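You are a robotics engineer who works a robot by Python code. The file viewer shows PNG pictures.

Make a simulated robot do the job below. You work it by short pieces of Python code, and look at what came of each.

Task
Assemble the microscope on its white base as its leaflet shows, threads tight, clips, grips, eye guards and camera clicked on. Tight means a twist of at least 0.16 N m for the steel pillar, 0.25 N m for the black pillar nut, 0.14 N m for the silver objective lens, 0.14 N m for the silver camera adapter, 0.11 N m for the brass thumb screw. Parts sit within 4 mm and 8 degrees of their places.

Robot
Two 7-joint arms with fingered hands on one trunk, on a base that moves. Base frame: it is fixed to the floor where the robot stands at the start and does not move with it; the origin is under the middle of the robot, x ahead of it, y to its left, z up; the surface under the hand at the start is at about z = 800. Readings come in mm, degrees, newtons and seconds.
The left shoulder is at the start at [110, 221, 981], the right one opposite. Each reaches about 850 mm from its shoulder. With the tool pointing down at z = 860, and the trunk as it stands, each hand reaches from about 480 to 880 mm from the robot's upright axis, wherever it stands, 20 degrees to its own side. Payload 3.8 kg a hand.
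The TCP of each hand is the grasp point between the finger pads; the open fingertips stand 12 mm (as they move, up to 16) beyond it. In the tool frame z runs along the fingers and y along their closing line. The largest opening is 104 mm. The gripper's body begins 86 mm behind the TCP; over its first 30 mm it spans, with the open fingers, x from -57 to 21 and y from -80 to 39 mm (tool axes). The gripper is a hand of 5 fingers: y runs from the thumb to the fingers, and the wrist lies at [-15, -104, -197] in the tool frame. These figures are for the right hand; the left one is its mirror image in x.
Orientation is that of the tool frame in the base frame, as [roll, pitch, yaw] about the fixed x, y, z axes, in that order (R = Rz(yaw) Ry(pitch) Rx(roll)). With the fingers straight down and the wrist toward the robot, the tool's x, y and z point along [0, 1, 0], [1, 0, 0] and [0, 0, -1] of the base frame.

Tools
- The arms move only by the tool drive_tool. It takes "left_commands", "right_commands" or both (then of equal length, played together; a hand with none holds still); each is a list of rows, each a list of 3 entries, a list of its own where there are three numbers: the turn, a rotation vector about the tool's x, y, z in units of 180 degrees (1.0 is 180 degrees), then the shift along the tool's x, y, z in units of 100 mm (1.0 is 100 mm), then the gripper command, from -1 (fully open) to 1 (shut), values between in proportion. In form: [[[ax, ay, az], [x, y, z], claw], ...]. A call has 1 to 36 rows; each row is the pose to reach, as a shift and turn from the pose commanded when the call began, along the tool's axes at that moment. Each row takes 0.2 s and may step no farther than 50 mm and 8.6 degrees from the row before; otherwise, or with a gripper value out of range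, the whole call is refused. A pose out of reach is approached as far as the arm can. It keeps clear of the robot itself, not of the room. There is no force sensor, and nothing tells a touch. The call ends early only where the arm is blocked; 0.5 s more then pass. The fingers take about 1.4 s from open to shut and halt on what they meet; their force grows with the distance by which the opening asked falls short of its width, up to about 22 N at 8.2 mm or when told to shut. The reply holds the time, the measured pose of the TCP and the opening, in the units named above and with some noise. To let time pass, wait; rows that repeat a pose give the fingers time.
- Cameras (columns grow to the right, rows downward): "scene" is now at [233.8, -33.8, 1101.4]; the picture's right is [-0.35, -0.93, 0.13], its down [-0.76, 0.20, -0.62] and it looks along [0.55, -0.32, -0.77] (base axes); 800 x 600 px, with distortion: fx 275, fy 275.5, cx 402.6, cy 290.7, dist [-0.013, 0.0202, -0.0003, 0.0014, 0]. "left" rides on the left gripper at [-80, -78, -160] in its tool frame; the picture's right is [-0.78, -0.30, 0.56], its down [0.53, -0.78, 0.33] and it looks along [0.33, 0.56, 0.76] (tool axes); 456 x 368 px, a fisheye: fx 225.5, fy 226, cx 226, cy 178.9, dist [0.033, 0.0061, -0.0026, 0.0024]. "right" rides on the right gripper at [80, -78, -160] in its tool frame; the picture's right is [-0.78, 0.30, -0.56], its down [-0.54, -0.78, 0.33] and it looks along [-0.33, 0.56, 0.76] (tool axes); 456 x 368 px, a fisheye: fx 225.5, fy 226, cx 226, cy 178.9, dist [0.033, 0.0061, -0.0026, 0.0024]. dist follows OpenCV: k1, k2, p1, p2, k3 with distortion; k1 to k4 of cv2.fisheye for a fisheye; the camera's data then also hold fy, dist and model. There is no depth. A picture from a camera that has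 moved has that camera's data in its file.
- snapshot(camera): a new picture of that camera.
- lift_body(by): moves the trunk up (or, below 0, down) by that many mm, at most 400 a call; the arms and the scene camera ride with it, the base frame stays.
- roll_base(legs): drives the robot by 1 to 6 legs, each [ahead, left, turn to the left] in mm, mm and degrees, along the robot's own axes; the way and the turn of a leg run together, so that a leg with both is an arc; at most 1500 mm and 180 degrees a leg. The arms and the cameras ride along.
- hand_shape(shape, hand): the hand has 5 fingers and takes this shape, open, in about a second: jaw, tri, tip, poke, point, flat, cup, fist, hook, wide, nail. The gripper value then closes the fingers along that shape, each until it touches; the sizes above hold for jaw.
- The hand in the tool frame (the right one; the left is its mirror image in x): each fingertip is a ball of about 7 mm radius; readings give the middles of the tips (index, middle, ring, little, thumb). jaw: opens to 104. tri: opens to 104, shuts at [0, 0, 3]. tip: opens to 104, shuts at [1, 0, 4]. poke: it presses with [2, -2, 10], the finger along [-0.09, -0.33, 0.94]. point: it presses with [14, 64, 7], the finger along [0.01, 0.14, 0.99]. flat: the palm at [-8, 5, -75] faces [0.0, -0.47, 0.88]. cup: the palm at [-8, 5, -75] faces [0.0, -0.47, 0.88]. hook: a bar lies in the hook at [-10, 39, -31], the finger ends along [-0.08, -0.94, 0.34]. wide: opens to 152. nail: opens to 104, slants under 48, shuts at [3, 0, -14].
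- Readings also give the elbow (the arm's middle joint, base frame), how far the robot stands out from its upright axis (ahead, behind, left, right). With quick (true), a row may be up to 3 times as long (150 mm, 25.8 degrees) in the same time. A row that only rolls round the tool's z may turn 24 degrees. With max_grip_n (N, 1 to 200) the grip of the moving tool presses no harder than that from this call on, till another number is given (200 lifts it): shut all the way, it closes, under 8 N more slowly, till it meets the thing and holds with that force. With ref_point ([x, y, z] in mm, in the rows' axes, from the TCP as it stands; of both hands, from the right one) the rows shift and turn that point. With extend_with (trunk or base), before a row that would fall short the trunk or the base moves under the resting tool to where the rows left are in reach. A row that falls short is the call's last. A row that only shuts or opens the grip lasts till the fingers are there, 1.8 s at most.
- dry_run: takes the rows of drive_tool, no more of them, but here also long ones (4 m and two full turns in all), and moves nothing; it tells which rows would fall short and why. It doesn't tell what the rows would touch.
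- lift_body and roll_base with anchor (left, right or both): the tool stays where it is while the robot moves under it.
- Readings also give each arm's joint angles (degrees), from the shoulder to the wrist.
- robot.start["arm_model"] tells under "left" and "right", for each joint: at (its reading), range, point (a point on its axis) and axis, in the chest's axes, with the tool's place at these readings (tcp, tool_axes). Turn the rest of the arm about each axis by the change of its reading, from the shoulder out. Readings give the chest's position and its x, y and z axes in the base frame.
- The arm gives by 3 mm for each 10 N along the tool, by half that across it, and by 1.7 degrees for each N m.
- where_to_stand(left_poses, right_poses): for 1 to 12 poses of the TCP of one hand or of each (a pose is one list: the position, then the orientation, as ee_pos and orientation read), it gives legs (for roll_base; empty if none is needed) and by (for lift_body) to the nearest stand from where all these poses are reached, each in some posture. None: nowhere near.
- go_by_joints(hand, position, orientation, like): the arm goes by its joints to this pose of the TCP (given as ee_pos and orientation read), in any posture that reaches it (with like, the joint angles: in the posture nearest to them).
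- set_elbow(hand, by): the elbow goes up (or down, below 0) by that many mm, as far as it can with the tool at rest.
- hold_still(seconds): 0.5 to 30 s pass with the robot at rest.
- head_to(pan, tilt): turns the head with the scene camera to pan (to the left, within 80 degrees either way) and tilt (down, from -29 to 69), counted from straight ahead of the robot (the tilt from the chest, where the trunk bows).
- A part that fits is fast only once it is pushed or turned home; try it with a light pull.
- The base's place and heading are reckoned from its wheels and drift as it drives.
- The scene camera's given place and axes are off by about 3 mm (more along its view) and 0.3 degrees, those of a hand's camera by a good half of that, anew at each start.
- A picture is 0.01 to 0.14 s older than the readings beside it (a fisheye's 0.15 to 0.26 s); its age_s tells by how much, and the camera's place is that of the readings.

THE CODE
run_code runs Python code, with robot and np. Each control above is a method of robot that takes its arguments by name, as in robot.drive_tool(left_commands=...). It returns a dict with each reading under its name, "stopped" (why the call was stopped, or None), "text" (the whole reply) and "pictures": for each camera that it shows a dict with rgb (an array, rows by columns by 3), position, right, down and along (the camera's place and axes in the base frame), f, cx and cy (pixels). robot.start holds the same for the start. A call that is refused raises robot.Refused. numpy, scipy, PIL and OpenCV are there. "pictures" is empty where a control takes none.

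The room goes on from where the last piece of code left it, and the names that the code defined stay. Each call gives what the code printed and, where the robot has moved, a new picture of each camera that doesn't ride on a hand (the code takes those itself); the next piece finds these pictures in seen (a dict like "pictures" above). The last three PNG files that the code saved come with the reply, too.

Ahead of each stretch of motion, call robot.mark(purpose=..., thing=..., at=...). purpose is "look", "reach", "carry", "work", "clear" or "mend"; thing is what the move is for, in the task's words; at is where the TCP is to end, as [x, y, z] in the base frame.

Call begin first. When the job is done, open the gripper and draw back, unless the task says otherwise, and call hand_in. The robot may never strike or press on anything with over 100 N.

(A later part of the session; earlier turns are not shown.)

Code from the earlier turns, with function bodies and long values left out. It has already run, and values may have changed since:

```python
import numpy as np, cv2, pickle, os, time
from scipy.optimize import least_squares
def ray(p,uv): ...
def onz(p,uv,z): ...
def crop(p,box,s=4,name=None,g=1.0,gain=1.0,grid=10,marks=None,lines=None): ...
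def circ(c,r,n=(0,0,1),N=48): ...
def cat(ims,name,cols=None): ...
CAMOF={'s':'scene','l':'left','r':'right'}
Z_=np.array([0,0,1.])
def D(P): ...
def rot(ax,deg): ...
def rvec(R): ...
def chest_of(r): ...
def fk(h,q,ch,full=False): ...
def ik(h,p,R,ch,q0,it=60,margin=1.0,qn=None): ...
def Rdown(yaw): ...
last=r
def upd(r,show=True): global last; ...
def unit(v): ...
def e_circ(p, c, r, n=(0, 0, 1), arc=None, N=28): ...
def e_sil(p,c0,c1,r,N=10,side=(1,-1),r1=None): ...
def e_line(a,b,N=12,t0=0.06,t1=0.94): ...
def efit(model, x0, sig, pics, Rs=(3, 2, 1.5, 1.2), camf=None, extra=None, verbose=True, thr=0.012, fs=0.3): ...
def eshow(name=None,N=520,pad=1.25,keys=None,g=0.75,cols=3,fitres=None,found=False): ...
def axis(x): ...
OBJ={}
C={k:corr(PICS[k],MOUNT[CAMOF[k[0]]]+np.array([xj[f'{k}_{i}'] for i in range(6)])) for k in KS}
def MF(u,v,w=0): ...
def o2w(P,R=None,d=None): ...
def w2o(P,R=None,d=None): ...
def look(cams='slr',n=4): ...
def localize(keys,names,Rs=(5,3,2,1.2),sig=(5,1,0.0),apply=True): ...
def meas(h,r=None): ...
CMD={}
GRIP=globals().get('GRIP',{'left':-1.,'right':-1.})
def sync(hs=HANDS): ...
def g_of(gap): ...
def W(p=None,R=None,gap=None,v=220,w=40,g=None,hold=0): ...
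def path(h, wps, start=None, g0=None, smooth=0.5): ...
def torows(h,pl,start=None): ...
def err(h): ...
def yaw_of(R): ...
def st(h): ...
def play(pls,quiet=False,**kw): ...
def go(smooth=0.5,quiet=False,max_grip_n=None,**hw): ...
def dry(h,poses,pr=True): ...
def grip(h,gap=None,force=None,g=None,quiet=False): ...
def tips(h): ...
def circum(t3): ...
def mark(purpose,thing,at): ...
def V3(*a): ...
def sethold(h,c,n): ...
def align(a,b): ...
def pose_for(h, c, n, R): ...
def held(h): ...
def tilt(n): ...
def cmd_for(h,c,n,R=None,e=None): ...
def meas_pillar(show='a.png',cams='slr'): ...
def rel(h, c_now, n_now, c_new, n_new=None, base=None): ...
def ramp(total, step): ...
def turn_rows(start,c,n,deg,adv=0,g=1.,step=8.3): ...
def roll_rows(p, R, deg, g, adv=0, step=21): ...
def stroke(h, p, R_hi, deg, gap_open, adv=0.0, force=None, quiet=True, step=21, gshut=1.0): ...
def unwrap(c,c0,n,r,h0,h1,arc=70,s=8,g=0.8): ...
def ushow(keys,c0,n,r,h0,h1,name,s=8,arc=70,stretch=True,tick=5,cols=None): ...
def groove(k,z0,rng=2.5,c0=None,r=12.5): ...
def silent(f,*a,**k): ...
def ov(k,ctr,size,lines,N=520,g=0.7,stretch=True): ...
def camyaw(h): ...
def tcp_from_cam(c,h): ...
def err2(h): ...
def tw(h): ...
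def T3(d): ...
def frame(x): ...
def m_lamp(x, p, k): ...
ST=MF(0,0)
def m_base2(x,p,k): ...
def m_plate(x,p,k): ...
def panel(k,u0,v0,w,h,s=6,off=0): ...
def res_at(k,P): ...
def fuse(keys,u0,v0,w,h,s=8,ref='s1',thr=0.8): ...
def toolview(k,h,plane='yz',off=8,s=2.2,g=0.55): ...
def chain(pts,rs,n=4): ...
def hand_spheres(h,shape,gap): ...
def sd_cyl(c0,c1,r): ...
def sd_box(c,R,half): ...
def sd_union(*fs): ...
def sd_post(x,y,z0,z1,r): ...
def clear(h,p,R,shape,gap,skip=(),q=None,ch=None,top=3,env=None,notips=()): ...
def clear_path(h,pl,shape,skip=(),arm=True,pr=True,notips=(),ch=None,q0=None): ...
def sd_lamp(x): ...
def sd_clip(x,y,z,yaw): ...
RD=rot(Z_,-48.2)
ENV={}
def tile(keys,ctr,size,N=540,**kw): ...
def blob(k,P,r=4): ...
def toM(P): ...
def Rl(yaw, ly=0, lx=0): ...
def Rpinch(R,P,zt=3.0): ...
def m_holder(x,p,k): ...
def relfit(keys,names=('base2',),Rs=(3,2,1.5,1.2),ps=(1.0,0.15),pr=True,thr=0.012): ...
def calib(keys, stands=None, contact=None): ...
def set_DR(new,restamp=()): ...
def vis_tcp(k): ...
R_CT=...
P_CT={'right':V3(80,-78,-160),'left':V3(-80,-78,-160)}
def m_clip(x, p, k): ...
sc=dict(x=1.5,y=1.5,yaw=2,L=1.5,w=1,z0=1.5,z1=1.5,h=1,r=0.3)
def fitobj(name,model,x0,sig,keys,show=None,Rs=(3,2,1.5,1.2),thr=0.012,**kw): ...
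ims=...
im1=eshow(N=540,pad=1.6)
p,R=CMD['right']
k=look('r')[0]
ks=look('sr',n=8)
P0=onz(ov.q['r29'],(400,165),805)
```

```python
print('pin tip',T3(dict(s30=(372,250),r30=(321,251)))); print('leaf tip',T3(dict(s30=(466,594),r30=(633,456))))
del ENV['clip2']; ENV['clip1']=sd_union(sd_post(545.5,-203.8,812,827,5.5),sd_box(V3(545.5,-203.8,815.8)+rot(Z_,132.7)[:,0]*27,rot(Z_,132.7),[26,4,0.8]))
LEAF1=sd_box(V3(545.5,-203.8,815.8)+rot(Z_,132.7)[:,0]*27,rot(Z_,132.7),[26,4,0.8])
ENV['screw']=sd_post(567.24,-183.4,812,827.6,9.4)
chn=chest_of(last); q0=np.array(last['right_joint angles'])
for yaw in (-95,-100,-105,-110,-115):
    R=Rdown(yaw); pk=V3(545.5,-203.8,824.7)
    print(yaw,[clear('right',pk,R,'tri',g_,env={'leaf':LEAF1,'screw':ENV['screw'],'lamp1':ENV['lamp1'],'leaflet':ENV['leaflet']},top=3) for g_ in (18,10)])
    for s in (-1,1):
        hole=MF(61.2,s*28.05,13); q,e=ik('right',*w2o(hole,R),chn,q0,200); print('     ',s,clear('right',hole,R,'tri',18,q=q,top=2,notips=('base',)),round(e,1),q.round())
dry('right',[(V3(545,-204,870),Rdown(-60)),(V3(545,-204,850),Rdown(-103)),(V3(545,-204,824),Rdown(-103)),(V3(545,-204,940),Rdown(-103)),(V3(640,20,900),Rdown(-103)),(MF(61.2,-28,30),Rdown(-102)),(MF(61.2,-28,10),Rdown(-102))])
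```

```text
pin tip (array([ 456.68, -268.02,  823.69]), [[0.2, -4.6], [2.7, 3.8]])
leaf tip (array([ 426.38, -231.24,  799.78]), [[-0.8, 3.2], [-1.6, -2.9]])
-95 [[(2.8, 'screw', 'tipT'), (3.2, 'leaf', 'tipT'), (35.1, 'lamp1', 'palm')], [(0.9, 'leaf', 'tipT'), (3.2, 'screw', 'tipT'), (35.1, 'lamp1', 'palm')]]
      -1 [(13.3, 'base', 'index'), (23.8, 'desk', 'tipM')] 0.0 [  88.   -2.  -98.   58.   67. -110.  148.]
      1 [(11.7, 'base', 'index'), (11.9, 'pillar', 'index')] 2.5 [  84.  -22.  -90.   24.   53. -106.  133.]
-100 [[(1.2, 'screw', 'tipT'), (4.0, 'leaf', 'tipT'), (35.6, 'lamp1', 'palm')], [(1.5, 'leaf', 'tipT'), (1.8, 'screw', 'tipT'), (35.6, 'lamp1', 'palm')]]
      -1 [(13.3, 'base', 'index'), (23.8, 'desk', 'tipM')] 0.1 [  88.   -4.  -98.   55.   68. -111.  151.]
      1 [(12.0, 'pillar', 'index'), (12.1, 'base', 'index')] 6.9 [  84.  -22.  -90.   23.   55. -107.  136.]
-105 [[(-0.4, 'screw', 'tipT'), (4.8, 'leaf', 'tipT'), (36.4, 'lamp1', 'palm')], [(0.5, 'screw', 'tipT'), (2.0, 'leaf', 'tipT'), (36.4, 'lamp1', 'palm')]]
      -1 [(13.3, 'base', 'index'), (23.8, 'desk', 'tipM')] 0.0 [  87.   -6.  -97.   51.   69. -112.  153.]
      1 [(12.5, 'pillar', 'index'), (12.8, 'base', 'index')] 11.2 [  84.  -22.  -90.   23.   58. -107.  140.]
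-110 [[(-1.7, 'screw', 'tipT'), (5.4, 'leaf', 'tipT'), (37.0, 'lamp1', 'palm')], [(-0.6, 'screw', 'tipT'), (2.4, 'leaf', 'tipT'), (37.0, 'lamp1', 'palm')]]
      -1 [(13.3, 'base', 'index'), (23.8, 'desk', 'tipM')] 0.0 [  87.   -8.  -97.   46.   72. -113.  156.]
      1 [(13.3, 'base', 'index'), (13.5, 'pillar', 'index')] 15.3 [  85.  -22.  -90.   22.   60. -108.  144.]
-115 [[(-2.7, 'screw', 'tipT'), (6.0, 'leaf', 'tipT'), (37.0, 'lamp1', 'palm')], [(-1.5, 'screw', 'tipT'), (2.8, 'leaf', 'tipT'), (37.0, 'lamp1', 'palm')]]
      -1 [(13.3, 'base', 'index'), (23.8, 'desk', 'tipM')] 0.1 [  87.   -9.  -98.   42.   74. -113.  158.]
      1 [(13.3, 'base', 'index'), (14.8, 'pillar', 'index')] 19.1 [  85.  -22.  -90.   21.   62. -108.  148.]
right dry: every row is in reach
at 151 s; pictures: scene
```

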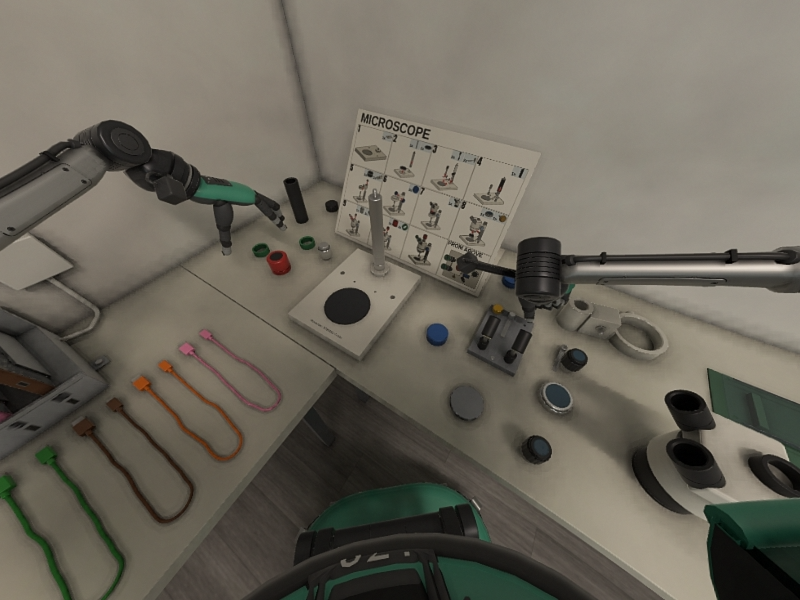

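```python
def tri_fit(R,r=5.5):
    # ball centres of the three tips on an upright cylinder of radius r: returns gap and the TCP offset from the axis at mean ball height
    def f(v):
        g,ox,oy=v; hy=g/2+7; B=np.array([(8.7,hy,4.2),(-8.7,hy,4),(0,-hy-1,3)])@R.T+V3(ox,oy,0); return np.hypot(B[:,0],B[:,1])-(r+7)
    g,ox,oy=least_squares(f,[2*r,0,0]).x; hy=g/2+7; B=np.array([(8.7,hy,4.2),(-8.7,hy,4),(0,-hy-1,3)])@R.T
    return g,V3(ox,oy,-B[:,2].mean()),B[:,2]-B[:,2].mean()
out=[]
for yaw in range(0,70,6):
  for ly in (0,8,12,16):
    for lx in (0,6,12):
        R=Rl(yaw,ly,lx); g_,off,dz=tri_fit(R); pk=V3(545.5,-203.8,821.5)+off; hole=MF(61.2,-28.05,10.1)+off
        a=clear('right',pk-1.5*R[:,1],R,'tri',g_+7,env={'screw':ENV['screw']},top=1)[0]; a2=clear('right',pk,R,'tri',g_,env={'leaf':LEAF1},top=1)[0]; a3=clear('right',pk,R,'tri',g_+7,env={'l1':ENV['lamp1'],'l2':ENV['lamp2']},top=1)[0]
        b=clear('right',hole,R,'tri',g_+8,env={'p':ENV['pillar']},top=1)[0]
        out.append((round(min(a[0]*3,a2[0]*6,b[0],a3[0]),1),yaw,ly,lx,a,a2,a3,b,dz.round(1)))
for o in sorted(out,key=lambda o:-o[0])[:10]: print(o)
```

```text
(-0.3, 42, 0, 12, (-0.1, 'screw', 'tipM'), (1.3, 'leaf', 'tipI'), (59.7, 'l1', 'index'), (6.0, 'p', 'little'), array([ 1. ,  1.2, -2.3]))
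(-0.6, 42, 8, 12, (-0.2, 'screw', 'tipM'), (0.4, 'leaf', 'tipI'), (48.9, 'l2', 'palm'), (10.5, 'p', 'little'), array([-0.2,  2.4, -2.3]))
(-0.6, 42, 12, 12, (-0.2, 'screw', 'tipM'), (0.0, 'leaf', 'tipI'), (42.6, 'l2', 'palm'), (12.7, 'p', 'little'), array([-0.8,  3. , -2.3]))
(-1.8, 36, 0, 12, (-0.6, 'screw', 'tipI'), (1.8, 'leaf', 'tipI'), (59.3, 'l2', 'thumb'), (10.5, 'p', 'little'), array([ 1. ,  1.2, -2.3]))
(-1.8, 42, 16, 12, (-0.3, 'screw', 'tipM'), (-0.3, 'leaf', 'tipI'), (36.4, 'l2', 'palm'), (15.3, 'p', 'little'), array([-1.4,  3.6, -2.2]))
(-2.4, 36, 8, 12, (-0.8, 'screw', 'tipI'), (1.0, 'leaf', 'tipI'), (47.3, 'l2', 'palm'), (13.2, 'p', 'little'), array([-0.2,  2.4, -2.3]))
(-2.7, 36, 12, 12, (-0.9, 'screw', 'tipI'), (0.7, 'leaf', 'tipI'), (40.9, 'l2', 'palm'), (15.0, 'p', 'little'), array([-0.8,  3. , -2.3]))
(-2.7, 36, 16, 12, (-0.9, 'screw', 'tipI'), (0.4, 'leaf', 'tipI'), (34.4, 'l2', 'palm'), (17.0, 'p', 'little'), array([-1.4,  3.6, -2.2]))
(-3.6, 48, 12, 12, (-1.2, 'screw', 'tipM'), (-0.6, 'leaf', 'tipI'), (43.3, 'l1', 'index'), (11.1, 'p', 'little'), array([-0.8,  3. , -2.3]))
(-3.9, 48, 8, 12, (-1.3, 'screw', 'tipM'), (-0.2, 'leaf', 'tipI'), (48.7, 'l1', 'index'), (8.4, 'p', 'little'), array([-0.2,  2.4, -2.3]))
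at 151 s; pictures: none, as the robot has not moved
```

```python
SHAPE={'left':'jaw','right':'tip'}
def nomcam(h,p,R):
    Rc=R@R_CT[h]; return dict(position=p+R@P_CT[h],right=Rc[:,0],down=Rc[:,1],along=Rc[:,2],f=225.5,fy=226,cx=226,cy=178.9,dist=np.array([0.033,0.0061,-0.0026,0.0024]),model='fisheye')
def wspheres(h,p,R,shape,gap,q=None,ch=None,cam=True):
    S,N=hand_spheres(h,shape,gap)
    if not cam: S=S[N!='cam']
    S=np.c_[S[:,:3]@R.T+p,S[:,3]]
    if q is not None:
        t,Rt,J,AX=fk(h,q,ch or chest_of(last),True); J=o2w(J) if ch is None else J; S=np.vstack([S,chain([J[1],J[3],J[4],J[5]],[55,62,38,30],6)])
    return S
def sd_spheres(S): return lambda P:(np.linalg.norm(P[:,None,:]-S[None,:,:3],axis=2)-S[None,:,3]).min(1)
def los(c,T,S):
    d=T-c; t=np.clip(((S[:,:3]-c)@d)/(d@d),0,1); return float((np.linalg.norm(c+t[:,None]*d-S[:,:3],axis=1)-S[:,3]).min())
def observer(h,T,other,az,el,dist,N=3000,gap=104,shape=None,minclear=25,seed=0,top=5,occl=(),extra=None):
    rng=np.random.default_rng(seed); shape=shape or SHAPE[h]; out=[]; env=dict(ENV,other=sd_spheres(other)); chn=chest_of(last); q0=np.array(last[h+'_joint angles']); p0,R0=CMD[h]; T=np.array(T,float)
    for i in range(N):
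        a=np.radians(rng.uniform(*az)); e=np.radians(rng.uniform(*el)); d=rng.uniform(*dist); c=T+d*V3(np.cos(e)*np.cos(a),np.cos(e)*np.sin(a),np.sin(e))
        if los(c,T,other)<1: continue
        if any(ENV[o](np.linspace(c,T,40)[:-2]).min()<2 for o in occl): continue
        uv=V3(rng.uniform(40,416),rng.uniform(35,335)); pc=nomcam(h,np.zeros(3),np.eye(3))
        if np.hypot(*(uv-[226,179]))>205: continue
        v=ray(pc,uv); R=rot(unit(T-c),rng.uniform(-60,60))@align(R0@v,T-c)@R0; p=c-R@P_CT[h]
        if los(c,T,wspheres(h,p,R,shape,gap,cam=False))<14: continue
        cl=clear(h,p,R,shape,gap,env=env,top=1)[0]
        if cl[0]<minclear: continue
        out.append((np.linalg.norm(p-p0)/150+np.degrees(np.linalg.norm(rvec(R@R0.T)))/40+d/100+np.degrees(e)/15+(extra(p,R) if extra else 0),p,R,uv,np.degrees(a),np.degrees(e),d))
    out.sort(key=lambda o:o[0]); res=[]
    for o in out[:150]:
        q,e=ik(h,*w2o(o[1],o[2]),chn,q0,80,margin=4)
        if e>0.5: continue
        cl=clear(h,o[1],o[2],shape,gap,env=env,q=q,top=1)[0]
        if cl[0]<minclear: continue
        res.append(o); print(len(res)-1,round(o[0],2),o[1].round(),'z',o[2][:,2].round(2),'y',o[2][:,1].round(2),'uv',o[3].round(),'az el d',np.round(o[4:]),cl)
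        if len(res)>=top: break
    return res
RC1=Rdown(-96); HR=MF(61.2,-28.05); pr_=HR+[0,0,23]; qr,e=ik('right',*w2o(pr_,RC1),chn,q0,200)
oth=wspheres('right',pr_,RC1,'tri',10,qr)
res=observer('left',HR+[0,0,3],oth,(60,190),(14,36),(130,330),N=12000,occl=('pillar',))
```

```text
0 5.4 [763. 188. 876.] z [ 0.74  0.03 -0.67] y [ 0.45 -0.76  0.47] uv [356.  56.] az el d [128.  23. 193.] (30.8, 'other', 'palm')
1 5.44 [707. 212. 872.] z [ 0.77  0.21 -0.6 ] y [ 0.49 -0.8   0.36] uv [298.  46.] az el d [139.  15. 227.] (31.6, 'base', 'tipT')
2 5.53 [794. 142. 872.] z [ 0.72 -0.15 -0.68] y [ 0.31 -0.8   0.51] uv [370.  79.] az el d [119.  26. 168.] (26.3, 'other', 'palm')
3 5.54 [782. 240. 888.] z [ 0.68 -0.21 -0.7 ] y [ 0.31 -0.78  0.54] uv [371.  48.] az el d [109.  21. 268.] (44.9, 'cam', 'tipT')
4 5.63 [753. 206. 881.] z [ 0.64 -0.44 -0.63] y [ 0.22 -0.68  0.7 ] uv [364. 112.] az el d [114.  16. 264.] (30.4, 'desk', 'tipT')
at 151 s; pictures: none, as the robot has not moved
```

```python
print(D(onz(C['s1'],[(262,313),(20,388)],800)),D(onz(C['s1'],[(232,245),(90,275)],890)))
ENV['rack']=sd_box(RD@V3(-250,890,855),RD,[290,95,58])
res=observer('left',HR+[0,0,3],oth,(70,113),(15,30),(130,250),N=15000,occl=('pillar',),minclear=28)
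```

```text
[[  30.54  805.37  800.  ]
 [-359.23  808.19  800.  ]] [[ -15.79 1069.14  890.  ]
 [-335.08 1093.37  890.  ]]
0 5.49 [777. 146. 878.] z [ 0.67 -0.42 -0.61] y [ 0.09 -0.77  0.63] uv [354. 105.] az el d [112.  18. 208.] (28.4, 'other', 'ring')
1 5.6 [777. 191. 892.] z [ 0.74 -0.27 -0.62] y [ 0.11 -0.86  0.5 ] uv [345.  65.] az el d [111.  19. 242.] (28.5, 'other', 'ring')
2 5.86 [776. 170. 881.] z [ 0.62 -0.32 -0.72] y [ 0.06 -0.89  0.45] uv [330.  86.] az el d [108.  23. 243.] (30.5, 'other', 'ring')
3 5.88 [780. 141. 871.] z [ 0.55 -0.36 -0.75] y [ 0.17 -0.83  0.53] uv [350. 111.] az el d [110.  26. 213.] (30.6, 'desk', 'tipT')
4 5.92 [807. 155. 882.] z [ 0.54 -0.46 -0.7 ] y [ 0.31 -0.67  0.68] uv [412. 126.] az el d [104.  28. 211.] (32.2, 'desk', 'tipT')
at 151 s; pictures: none, as the robot has not moved
```

```python
def shape(h,s):
    upd(robot.hand_shape(shape=s,hand=h)); SHAPE[h]=s; GRIP[h]=-1.
print(clear('right',*CMD['right'],'tri',104),clear('left',*CMD['left'],'tri',104))
LOBS=(res[1][1],res[1][2])
PK=V3(545.5,-203.8,824.7)
plr=path('right',[W(CMD['right'][0]+[0,0,12],gap=50),W(PK+[0,0,30],RC1,gap=19)],g0=-1); pll=path('left',[W(LOBS[0]+[10,25,25],LOBS[1],gap=36),W(LOBS[0],v=80)],g0=-1)
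a=clear_path('right',plr,'tri'); b=clear_path('left',pll,'tri'); t1=dry('right',plr); t2=dry('left',pll)
if min(a[0][0],b[0][0])>8 and 'every' in t1 and 'every' in t2:
    mark('reach','stage clip',PK); shape('right','tri'); shape('left','tri')
    play({'right':plr,'left':pll}); print(tips('right')[[0,1,4]].ravel())
    ks=look('lr'); relfit([ks[1]],names=('holder','screw','blue1','lamp1')); print(vis_tcp(ks[1])[0],CMD['right'][0])
    cat([crop(C[ks[0]],(0,0,456,368),s=2,grid=50,lines=[circ(HR,2),circ(ST,47.5)]),crop(C[ks[1]],(0,0,456,368),s=2,grid=50,lines=[circ([545.5,-203.8,827],5.5)])],'a.png')
```

```text
[(17.3, 'lamp2', 'tipT'), (25.4, 'holder', 'tipT'), (31.4, 'clip1', 'tipT')] [(65.2, 'cam', 'tipM'), (85.8, 'adapter', 'tipI'), (99.2, 'g2', 'tipM')]
right clear [(19.1, 'lamp2', 'tipT', 0), (19.8, 'screw', 'tipT', 12), (20.1, 'clip1', 'tipM', 12), (26.1, 'holder', 'tipT', 0), (34.9, 'desk', 'tipI', 0)] ik 0.0 rows 13
left clear [(53.7, 'cam', 'tipT', 10), (70.8, 'desk', 'tipT', 11), (73.7, 'adapter', 'tipI', 11), (74.3, 'base', 'tipI', 11), (89.9, 'rack', 'arm', 9)] ik 0.0 rows 12
right dry: every row is in reach
left dry: every row is in reach
r t 156.1 p [ 546.46 -203.67  856.41] z [0.003, -0.004, -1.0] yaw -96.2 err [0.96 0.13 1.71] [-0.22 -0.18 -0.22] gap 19.9 q [95, 55, -105, 116, 63, -108, 150] elb [334, -335, 1142]
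l t 156.1 p [776.33 190.75 891.91] z [0.737, -0.271, -0.619] yaw -82.8 err [-0.5  -0.23 -0.53] [-0.2   0.26 -0.18] gap 33.4 q [43, 55, -53, 102, 77, -7, -55] elb [389, 557, 1015]
[  8.3  16.3   3.3  -8.9  15.3   3.8   0.7 -15.    1.5]
r31 [ 1.59 -1.61  0.06  0.11  0.11  0.03] n 100 / 185 med 0.28
[ 544.59 -203.96  856.45] [ 545.5 -203.8  854.7]
at 156 s; pictures: scene, a.png
```

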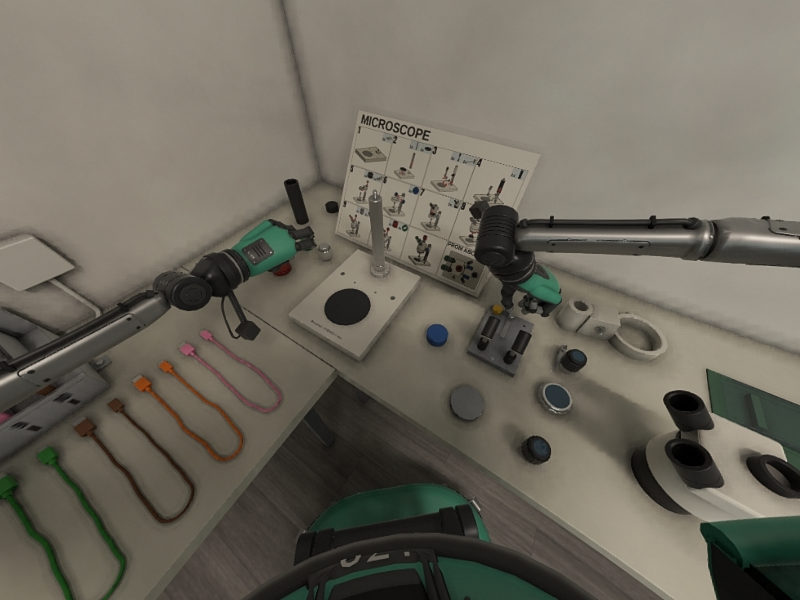

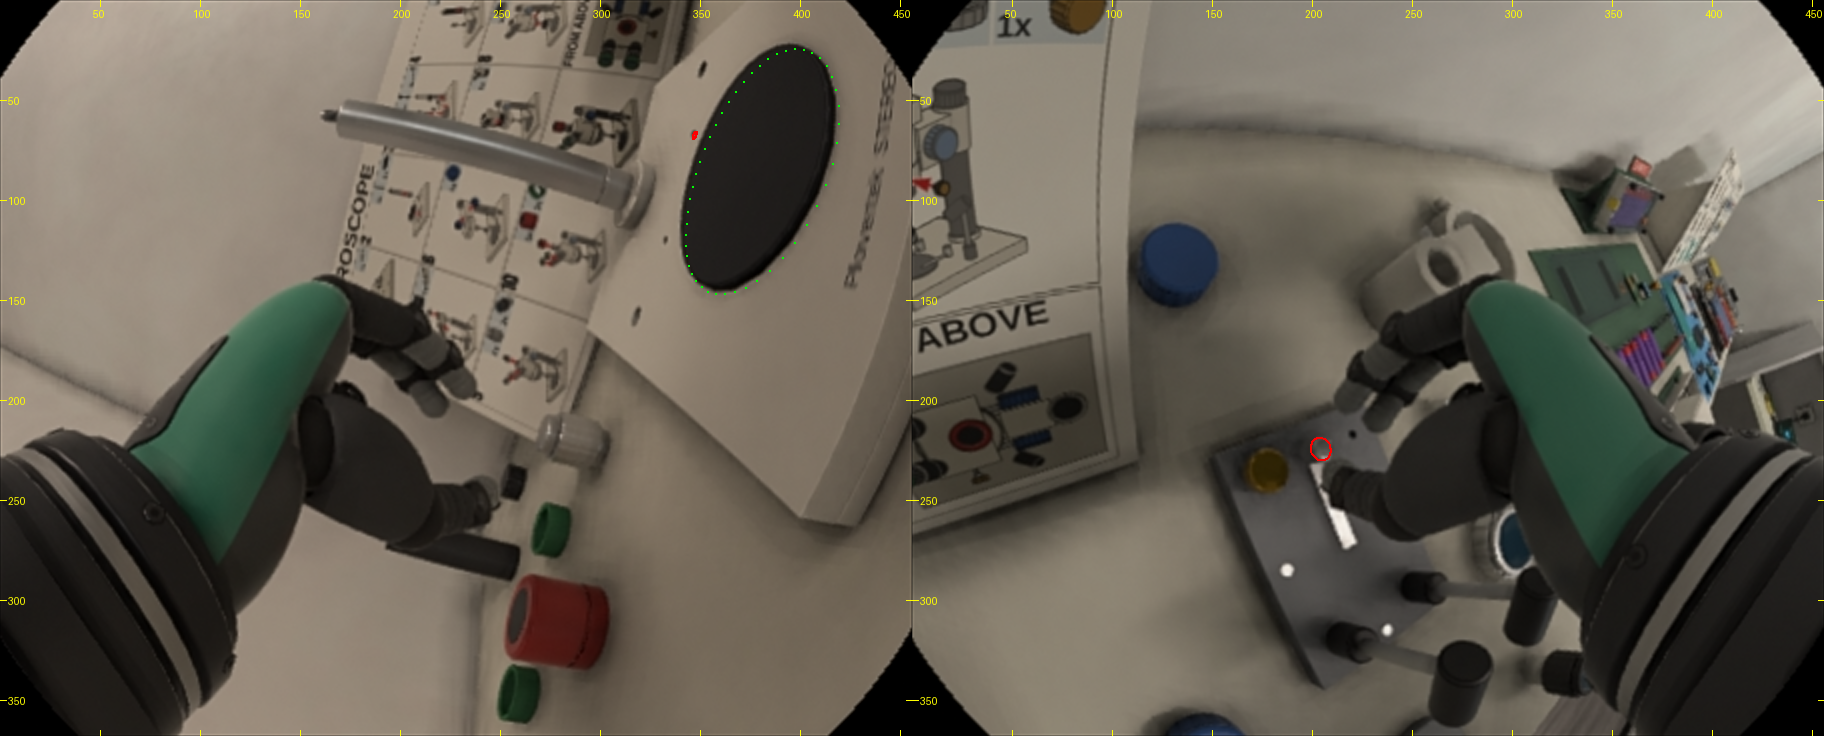

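```python
relfit([ks[1]],names=('holder','screw','blue2','lamp1','lamp2','clip1'),thr=0.008); print(vis_tcp(ks[1])[0],CMD['right'][0]); im=eshow(N=560,pad=0.8)
x=efit(m_clip,dict(OBJ['clip1'][1]),dict(x=1.5,y=1.5,yaw=2),{ks[1]:C[ks[1]]},Rs=(1.5,1.2,1),thr=0.006); im+=eshow(N=560,pad=1.5)
relfit([ks[0]],names=('base2','cam'),Rs=(4,2.5,1.5,1.2)); im+=[ov(ks[0],MF(30,0),170,[circ(ST,47.5),circ(HR,2),circ(MF(61.2,28.05),2),circ(MF(68.15,68.1),4.6),circ(MF(68.15,-68.1),4.6)],N=560)]
cat(im,'a.png')
```

```text
r31 [ 1.5  -1.53  0.52  0.07 -0.07 -0.41] n 212 / 293 med 0.25
[ 544.69 -203.89  855.8 ] [ 545.5 -203.8  854.7]
x=545.43±0.17 y=-203.99±0.15 yaw=132.55±0.34
   {'r31': (43, 49, 0.15)}
l31 [ 0.39  1.79 -0.42  0.19  0.    0.07] n 114 / 148 med 0.1
at 156 s; pictures: a.png
```

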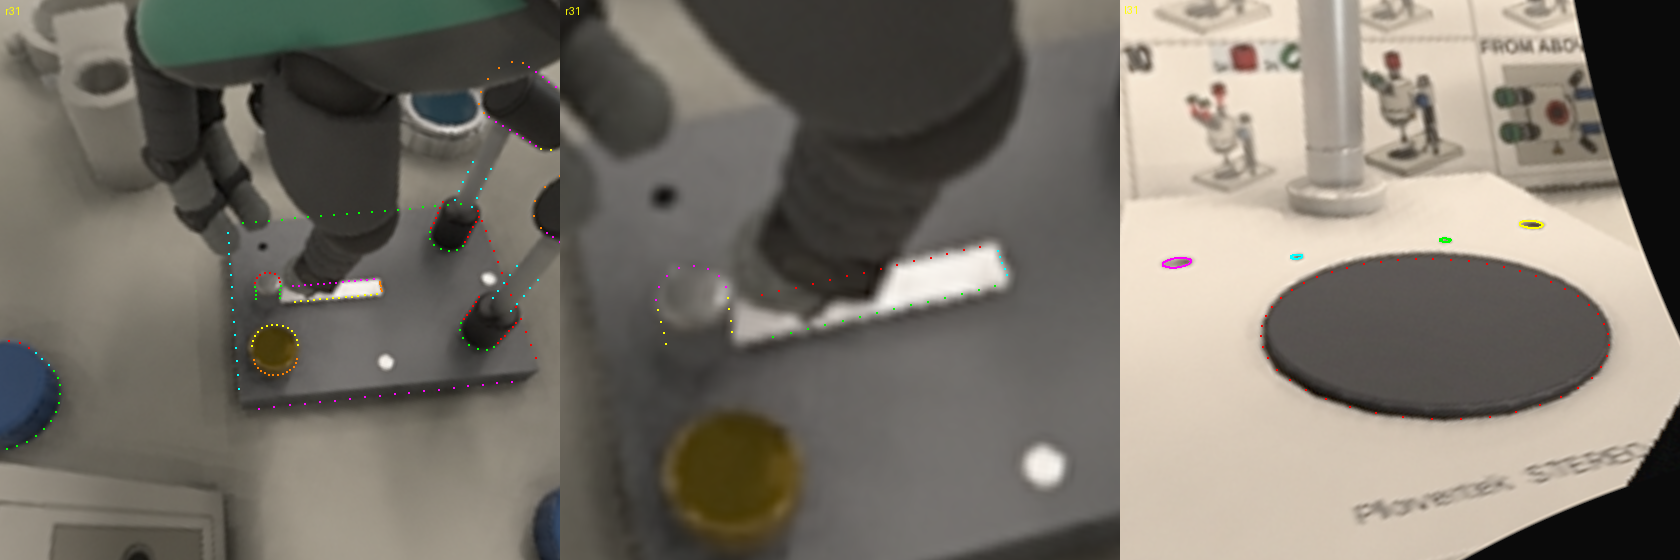

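```python
def tipballs(k,h,t=None,r=7):
    p,R=vis_tcp(k) if CAMOF[k[0]]==h else meas(h); t=tips(h)[[0,1,4]] if t is None else t
    return [circ(p+R@b,r,n=p+R@b-C[k]['position'],N=24) for b in t]
go(right=[W([546.1,-202.6,824.0],gap=15.5,v=40)],smooth=0.5); tw('right')
k=look('r')[0]; relfit([k],names=('holder','screw','blue2','lamp1','lamp2'),thr=0.008); print(vis_tcp(k)[0],CMD['right'][0])
cat([ov(k,V3(540,-198,820),90,tipballs(k,'right')+[circ([545.45,-203.9,827],5.5)],N=700,g=0.8)],'a.png')
```

```text
r t 157.9 p [ 546.36 -202.07  824.41] z [0.001, -0.004, -1.0] yaw -96.1 err [0.26 0.53 0.41] [-0.21 -0.08 -0.12] gap 16.4 q [92, 54, -106, 113, 60, -105, 151] elb [335, -331, 1129]
   lag deg [-0.12 -0.1  -0.13] pos [-0.42  0.08  1.4 ] gap 16.4 tips [  9.3  15.5   4.6  -8.9  15.3   3.8  -0.1 -15.6   3. ]
r32 [-0.21 -0.76 -0.41  0.03 -0.07  0.  ] n 151 / 244 med 0.23
[ 546.02 -202.92  825.66] [ 546.1 -202.6  824. ]
at 158 s; pictures: scene, a.png
```

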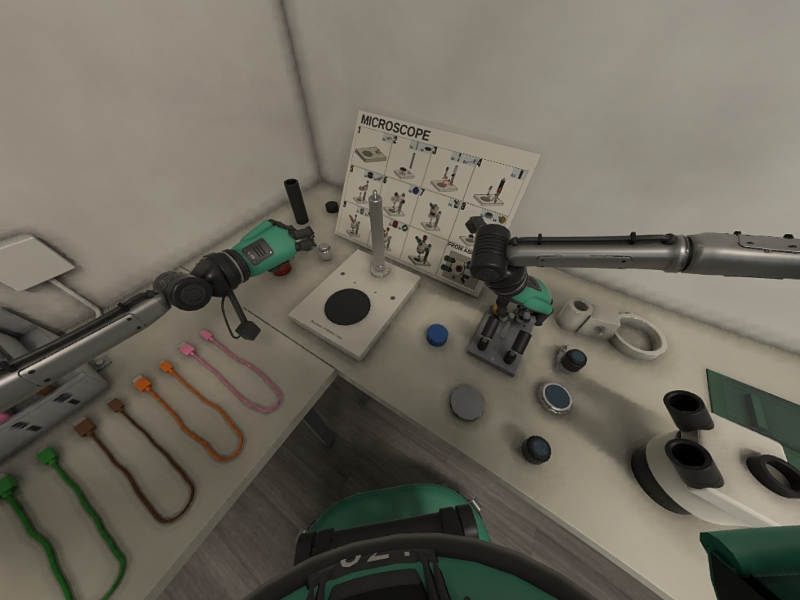

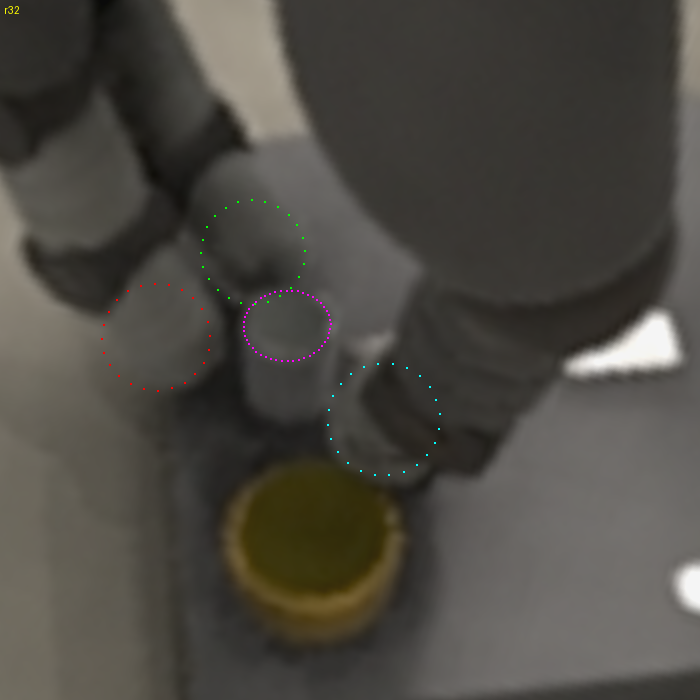

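```python
p,R=CMD['right']; play({'right':[(p+[-0.3,0.2,-0.7],R,GRIP['right'])]},quiet=True)
grip('right',force=7,quiet=True); tw('right')
k=look('r')[0]; relfit([k],names=('holder','screw','blue2','lamp1','lamp2'),thr=0.008); print(vis_tcp(k)[0],CMD['right'][0]); KG=k
ims=[ov(k,V3(535,-195,820),100,tipballs(k,'right')+[circ([545.45,-203.9,827],5.5)]+[np.vstack([e[0] for e in m_clip(dict(OBJ['clip1'][1],head=0),C[k],k)])],N=700,g=0.8)]
if tips('right')[4,1]<-9:
    mark('carry','stage clip',HR+[0,0,14])
    p,R=CMD['right']; go(right=[W(p+[0,0,4],v=12)],smooth=0.2,quiet=True); tw('right')
    k=look('r')[0]; relfit([k],names=('holder','screw','blue2','lamp1','lamp2'),thr=0.008); print(vis_tcp(k)[0],CMD['right'][0])
    ims+=[ov(k,V3(535,-195,824),100,tipballs(k,'right')+[circ([545.45,-203.9,831],5.5)]+[np.vstack([e[0] for e in m_clip(dict(OBJ['clip1'][1],head=0,z=815),C[k],k)])],N=700,g=0.8)]
cat(ims,'a.png')
```

```text
lag deg [-0.12 -0.16 -0.03] pos [-0.19  0.15  1.82] gap 5.2 tips [  9.    7.2   4.6  -9.1   8.4   3.7   0.7 -11.6   2.9]
r33 [ 0.1  -0.9   0.06 -0.02  0.   -0.05] n 140 / 244 med 0.25
[ 546.14 -203.03  825.14] [ 545.8 -202.4  823.3]
   lag deg [-0.12 -0.12 -0.1 ] pos [-0.14  0.61  0.25] gap 4.5 tips [  8.9   7.7   4.   -8.2   7.6   4.    1.  -11.1   2.4]
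r34 [ 0.49 -0.87  1.08  0.07 -0.06  0.  ] n 150 / 244 med 0.21
[ 545.87 -202.81  827.13] [ 545.8 -202.4  827.3]
at 160 s; pictures: scene, a.png
```

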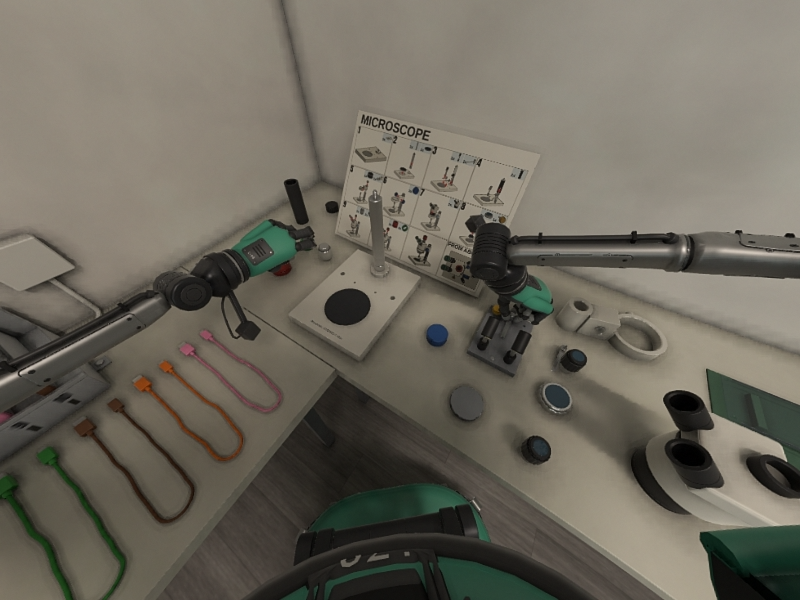

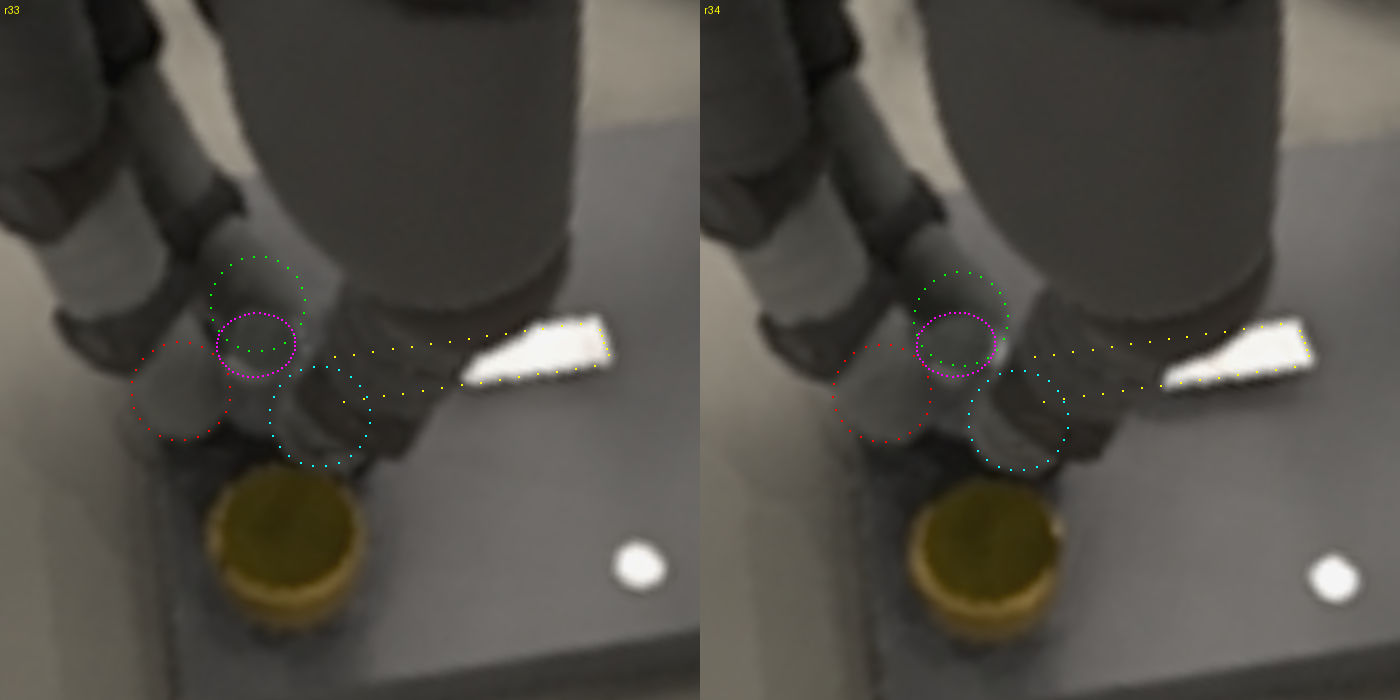

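```python
p,R=CMD['right']; go(right=[W(p+[0,0,16],v=20)],smooth=0.3,quiet=True); tw('right')
if tips('right')[4,1]<-9:
    del ENV['clip1']
    RC1b=Rdown(-95.2)
    pl=path('right',[W([556,-196,866],v=60),W([655,-20,868],RC1b,v=130),W(HR+[0.2,1.2,29],v=60)],smooth=0.7); a=clear_path('right',pl,'tri'); t=dry('right',pl)
    print('to left hand',min(clear('right',q[0],q[1],'tri',8,env={'L':sd_spheres(wspheres('left',*CMD['left'],'tri',34,last['left_joint angles']))},top=1) for q in pl[::2]))
    if a[0][0]>8 and 'every' in t:
        play({'right':pl}); tw('right')
        ks=look('slr',n=8); relfit(ks,names=('base2',),Rs=(4,2.5,1.5,1.2)); print(vis_tcp(ks[2])[0],CMD['right'][0])
        cat([ov(k,HR+[-8,8,14],90,[circ(HR,2.2,N=16)],N=560,g=0.9) for k in ks],'a.png')
```

```text
lag deg [-0.12 -0.13 -0.1 ] pos [-0.72  0.17  0.48] gap 5.2 tips [  9.4   7.2   4.4  -8.2   7.6   4.    0.  -11.5   1.4]
right clear [(-8.8, 'pillar', 'cam', 10), (12.9, 'screw', 'tipT', 0), (17.8, 'base', 'tipM', 19), (22.3, 'holder', 'tipM', 0), (30.3, 'lamp1', 'little', 5)] ik 0.0 rows 20
right dry: every row is in reach
to left hand [(49.4, 'L', 'wrist')]
at 162 s; pictures: scene
```

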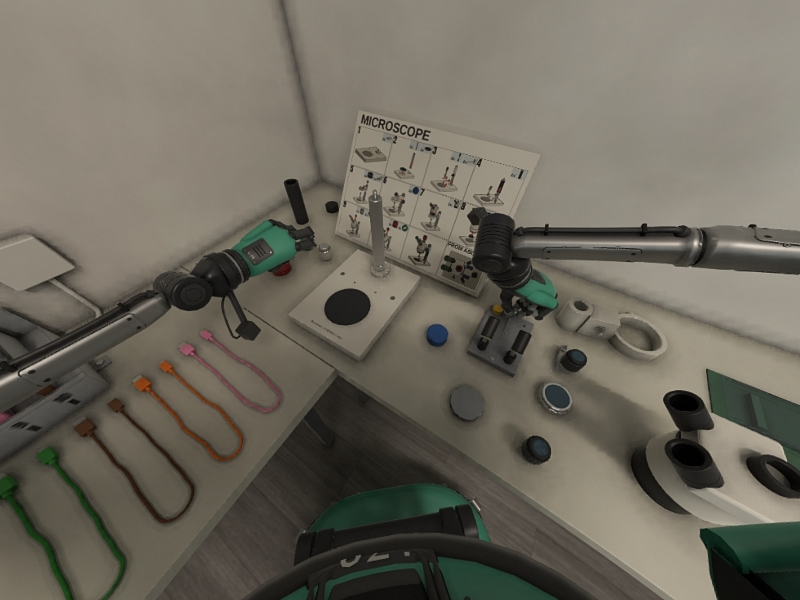

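```python
pl=path('right',[W([556,-190,885],v=70),W([605,-50,905],RC1b,v=130),W([645,40,890],v=120),W(HR+[0.2,1.2,40],v=80),W(HR+[0.2,1.2,29],v=40)],smooth=0.7); a=clear_path('right',pl,'tri'); t=dry('right',pl)
dl=min(clear('right',q[0],q[1],'tri',8,env={'L':sd_spheres(wspheres('left',*CMD['left'],'tri',34,last['left_joint angles']))},top=1) for q in pl[::2]); print(dl)
if a[0][0]>8 and 'every' in t and dl[0][0]>20:
    play({'right':pl}); tw('right')
    ks=look('slr',n=8); relfit(ks,names=('base2',),Rs=(4,2.5,1.5,1.2)); print(vis_tcp(ks[2])[0],CMD['right'][0])
    cat([ov(k,HR+[-8,8,14],90,[circ(HR,2.2,N=16)],N=560,g=0.9) for k in ks],'a.png')
```

```text
right clear [(13.4, 'screw', 'tipT', 0), (17.8, 'base', 'tipM', 20), (22.7, 'holder', 'tipM', 0), (26.6, 'pillar', 'palm', 19), (31.1, 'lamp1', 'little', 7)] ik 0.1 rows 21
right dry: every row is in reach
[(47.5, 'L', 'wrist')]
r t 166.3 p [679.22  53.31 851.11] z [0.002, -0.0, -1.0] yaw -95.1 err [-0.05  0.22  0.34] [-0.01 -0.1   0.08] gap 4.6 q [92, -3, -103, 60, 73, -109, 149] elb [465, -86, 1125]
   lag deg [ 0.08 -0.01 -0.07] pos [ 0.11 -0.22  1.14] gap 4.6 tips [  9.4   7.2   4.4  -8.2   7.6   4.    0.2 -10.8   3.2]
s35 [ 0.2   0.06 -0.7  -0.03 -0.02  0.08] n 97 / 112 med 0.07
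l35 [-0.05  1.83 -0.7   0.07  0.08  0.07] n 73 / 112 med 0.1
r35 [-0.98  0.22  0.61  0.    0.07  0.09] n 59 / 112 med 0.09
[679.96  52.68 851.66] [679.27  53.09 850.77]
at 166 s; pictures: scene, a.png
```

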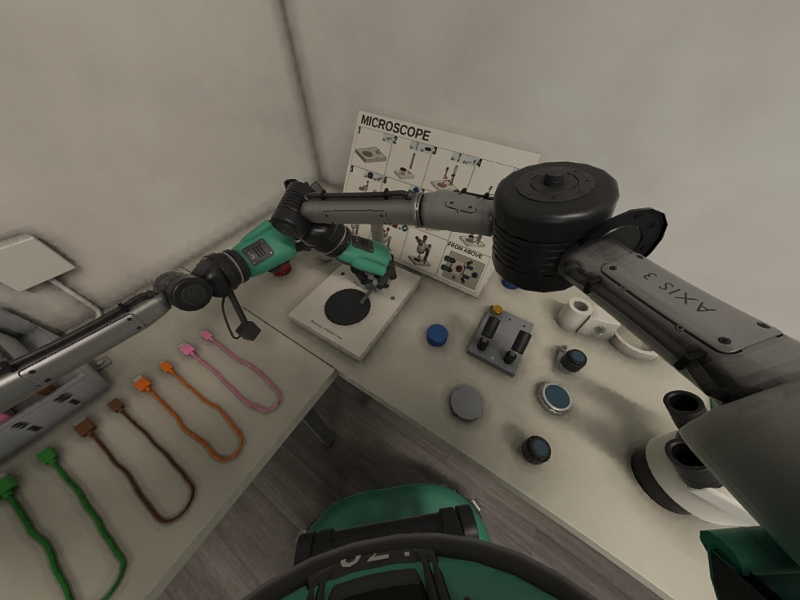

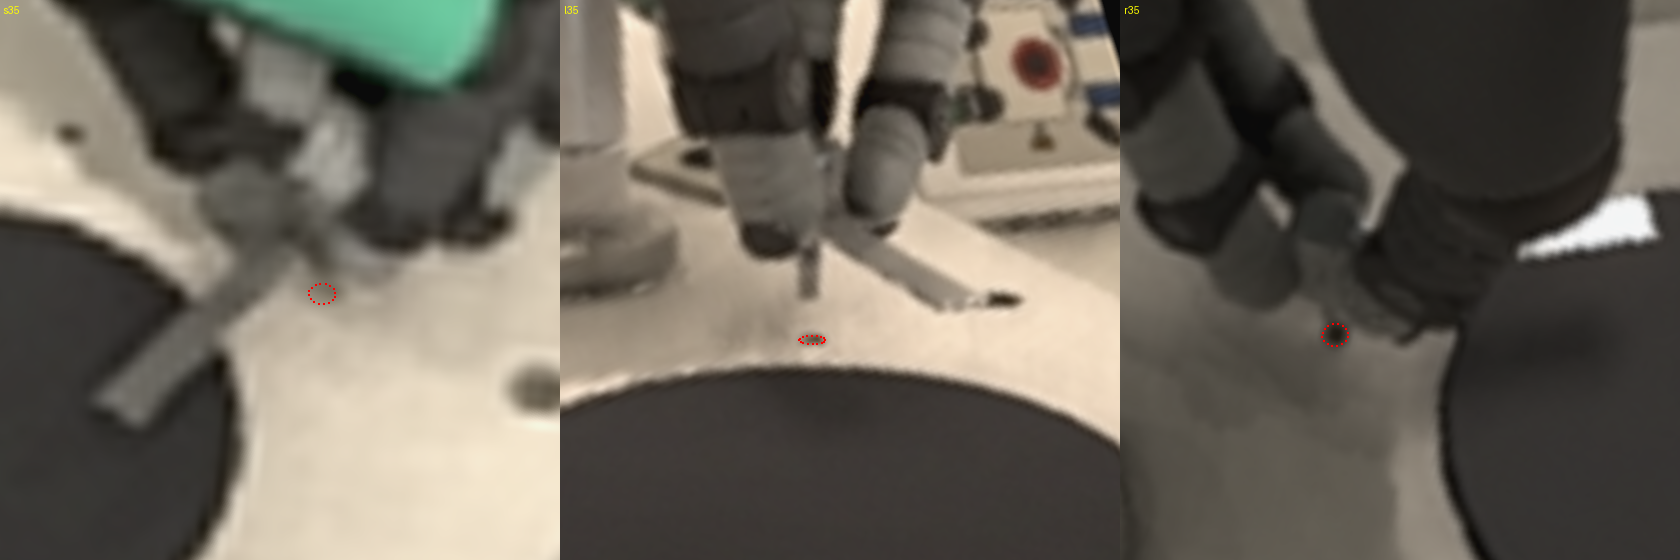

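```python
def m_clip2(x,p,k):
    # origin: tip of the pin
    o,Rr=frame(x); F=lambda u,v,w=0:o+Rr@V3(u,v,w+x['pl']); n=Rr[:,2]; w=x['w']/2; L=x['L']; z0=x['z0']; z1=x['z1']; t0=x.get('t'+k[0],0.06); E=[]
    if t0<1: E=[e_line(F(9,s*w,z0),F(L,s*w,z1),14,t0=t0) for s in (1,-1)]+[e_line(F(L,-w,z1),F(L,w,z1),4,0.2,0.8)]
    if x.get('pin'+k[0],0): E+=[e_sil(p,o+n*1,o+n*x['pin'+k[0]],x['pr'],N=6),e_circ(p,o,x['pr']*0.8,n,arc=(-30,30),N=6)]
    if x.get('head'+k[0],0): E+=[e_circ(p,F(0,0,x['h']),x['r'],n,N=16)]
    return E
p,R=vis_tcp(ks[2])
xc=dict(OBJ['clip2'][1],x=HR[0]+0.5,y=HR[1],z=828.5,pl=9.3,pr=1.5,yaw=133.4,tl=0.06,tr=0.55,ts=0.2,pinl=6,pinr=0,headr=1,h=15.5,r=5.3)
x=efit(m_clip2,xc,dict(x=1.5,y=1.5,z=1,pl=1.5,yaw=3,tx=3,ty=3,pr=0.3),{k:C[k] for k in ks},Rs=(2,1.2,1),thr=0.008); print(HR,p)
ims=eshow(N=540,pad=1.3,g=0.6); o,Rr=frame(x)
ims+=[ov(k,HR+[0,0,8],32,[circ(HR,1.7,N=16),circ(o,1.5,N=10),circ(o+Rr[:,2]*x['pl'],5.5,Rr[:,2],N=20),circ(o+Rr[:,2]*(x['pl']+15.5),5.5,Rr[:,2],N=20)],N=540,g=0.8) for k in ks]
cat(ims,'a.png',3)
```

```text
x=679.97±0.11 y=52.14±0.19 z=829.49±0.19 yaw=133.05±0.24 tx=-3.61±0.50 ty=-3.71±0.79 pl=7.17±0.32 pr=1.73±0.09
   {'s35': (32, 32, 0.16), 'l35': (41, 47, 0.14), 'r35': (39, 48, 0.24)}
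[679.07  51.89 821.77] [679.96  52.68 851.66]
at 166 s; pictures: a.png
```

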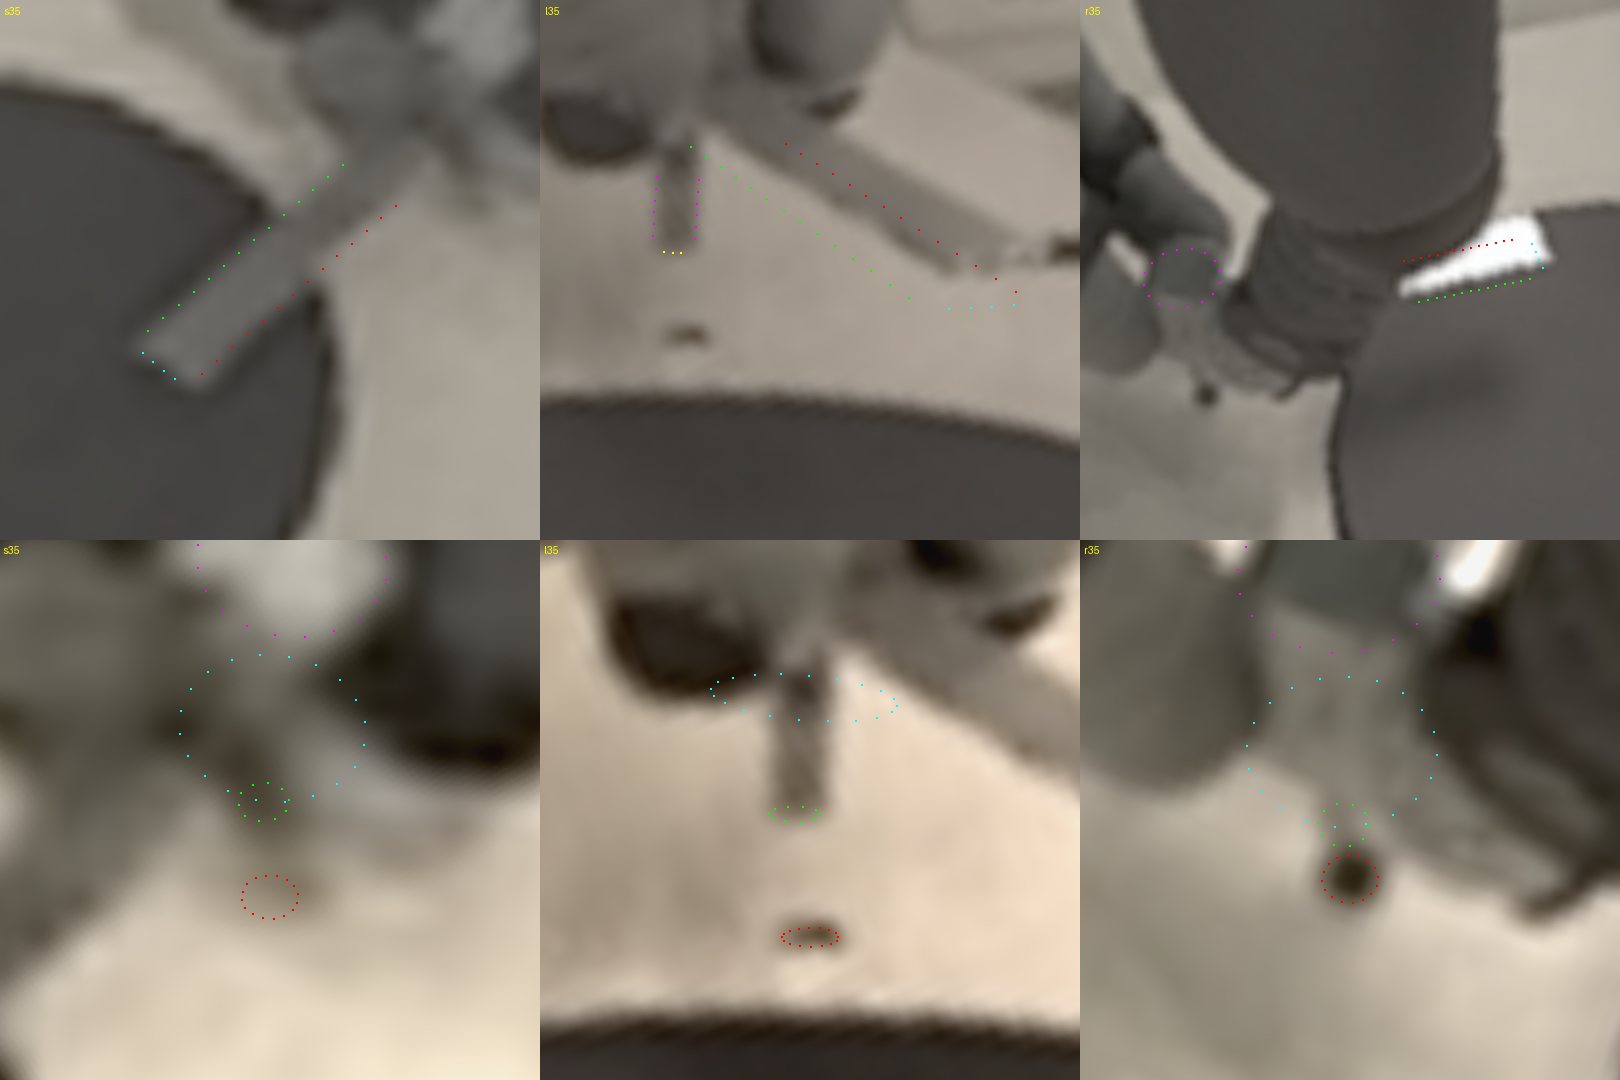

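```python
xc.update(z=829.5,pl=10.3,pr=1.7,x=HR[0]+0.8,y=HR[1]+0.2,tx=0.5,ty=-1)
x=efit(m_clip2,xc,dict(x=1.5,y=1.5,z=1,pl=1.5,yaw=3,tx=3,ty=3,pr=0.3),{k:C[k] for k in ks},Rs=(1.5,1.2,1),thr=0.008); print(HR,p)
def clipshow(x,ks,H,name='a.png'):
    ims=eshow(N=480,pad=1.3,g=0.6); o,Rr=frame(x)
    ims+=[ov(k,H+[0,0,7],32,[circ(H,1.7,N=16),circ(o,1.5,N=10),circ(o+Rr[:,2]*x['pl'],5.5,Rr[:,2],N=20),circ(o+Rr[:,2]*(x['pl']+15.5),5.5,Rr[:,2],N=20)],N=480,g=0.8) for k in ks]
    cat(ims,name,len(ks))
clipshow(x,ks,HR)
```

```text
x=679.69±0.12 y=51.57±0.21 z=829.49±0.19 yaw=136.03±0.21 tx=0.65±0.43 ty=1.61±0.61 pl=10.18±0.30 pr=1.76±0.09
   {'s35': (32, 32, 0.2), 'l35': (46, 47, 0.09), 'r35': (39, 48, 0.2)}
[679.07  51.89 821.77] [679.96  52.68 851.66]
at 166 s; pictures: a.png
```

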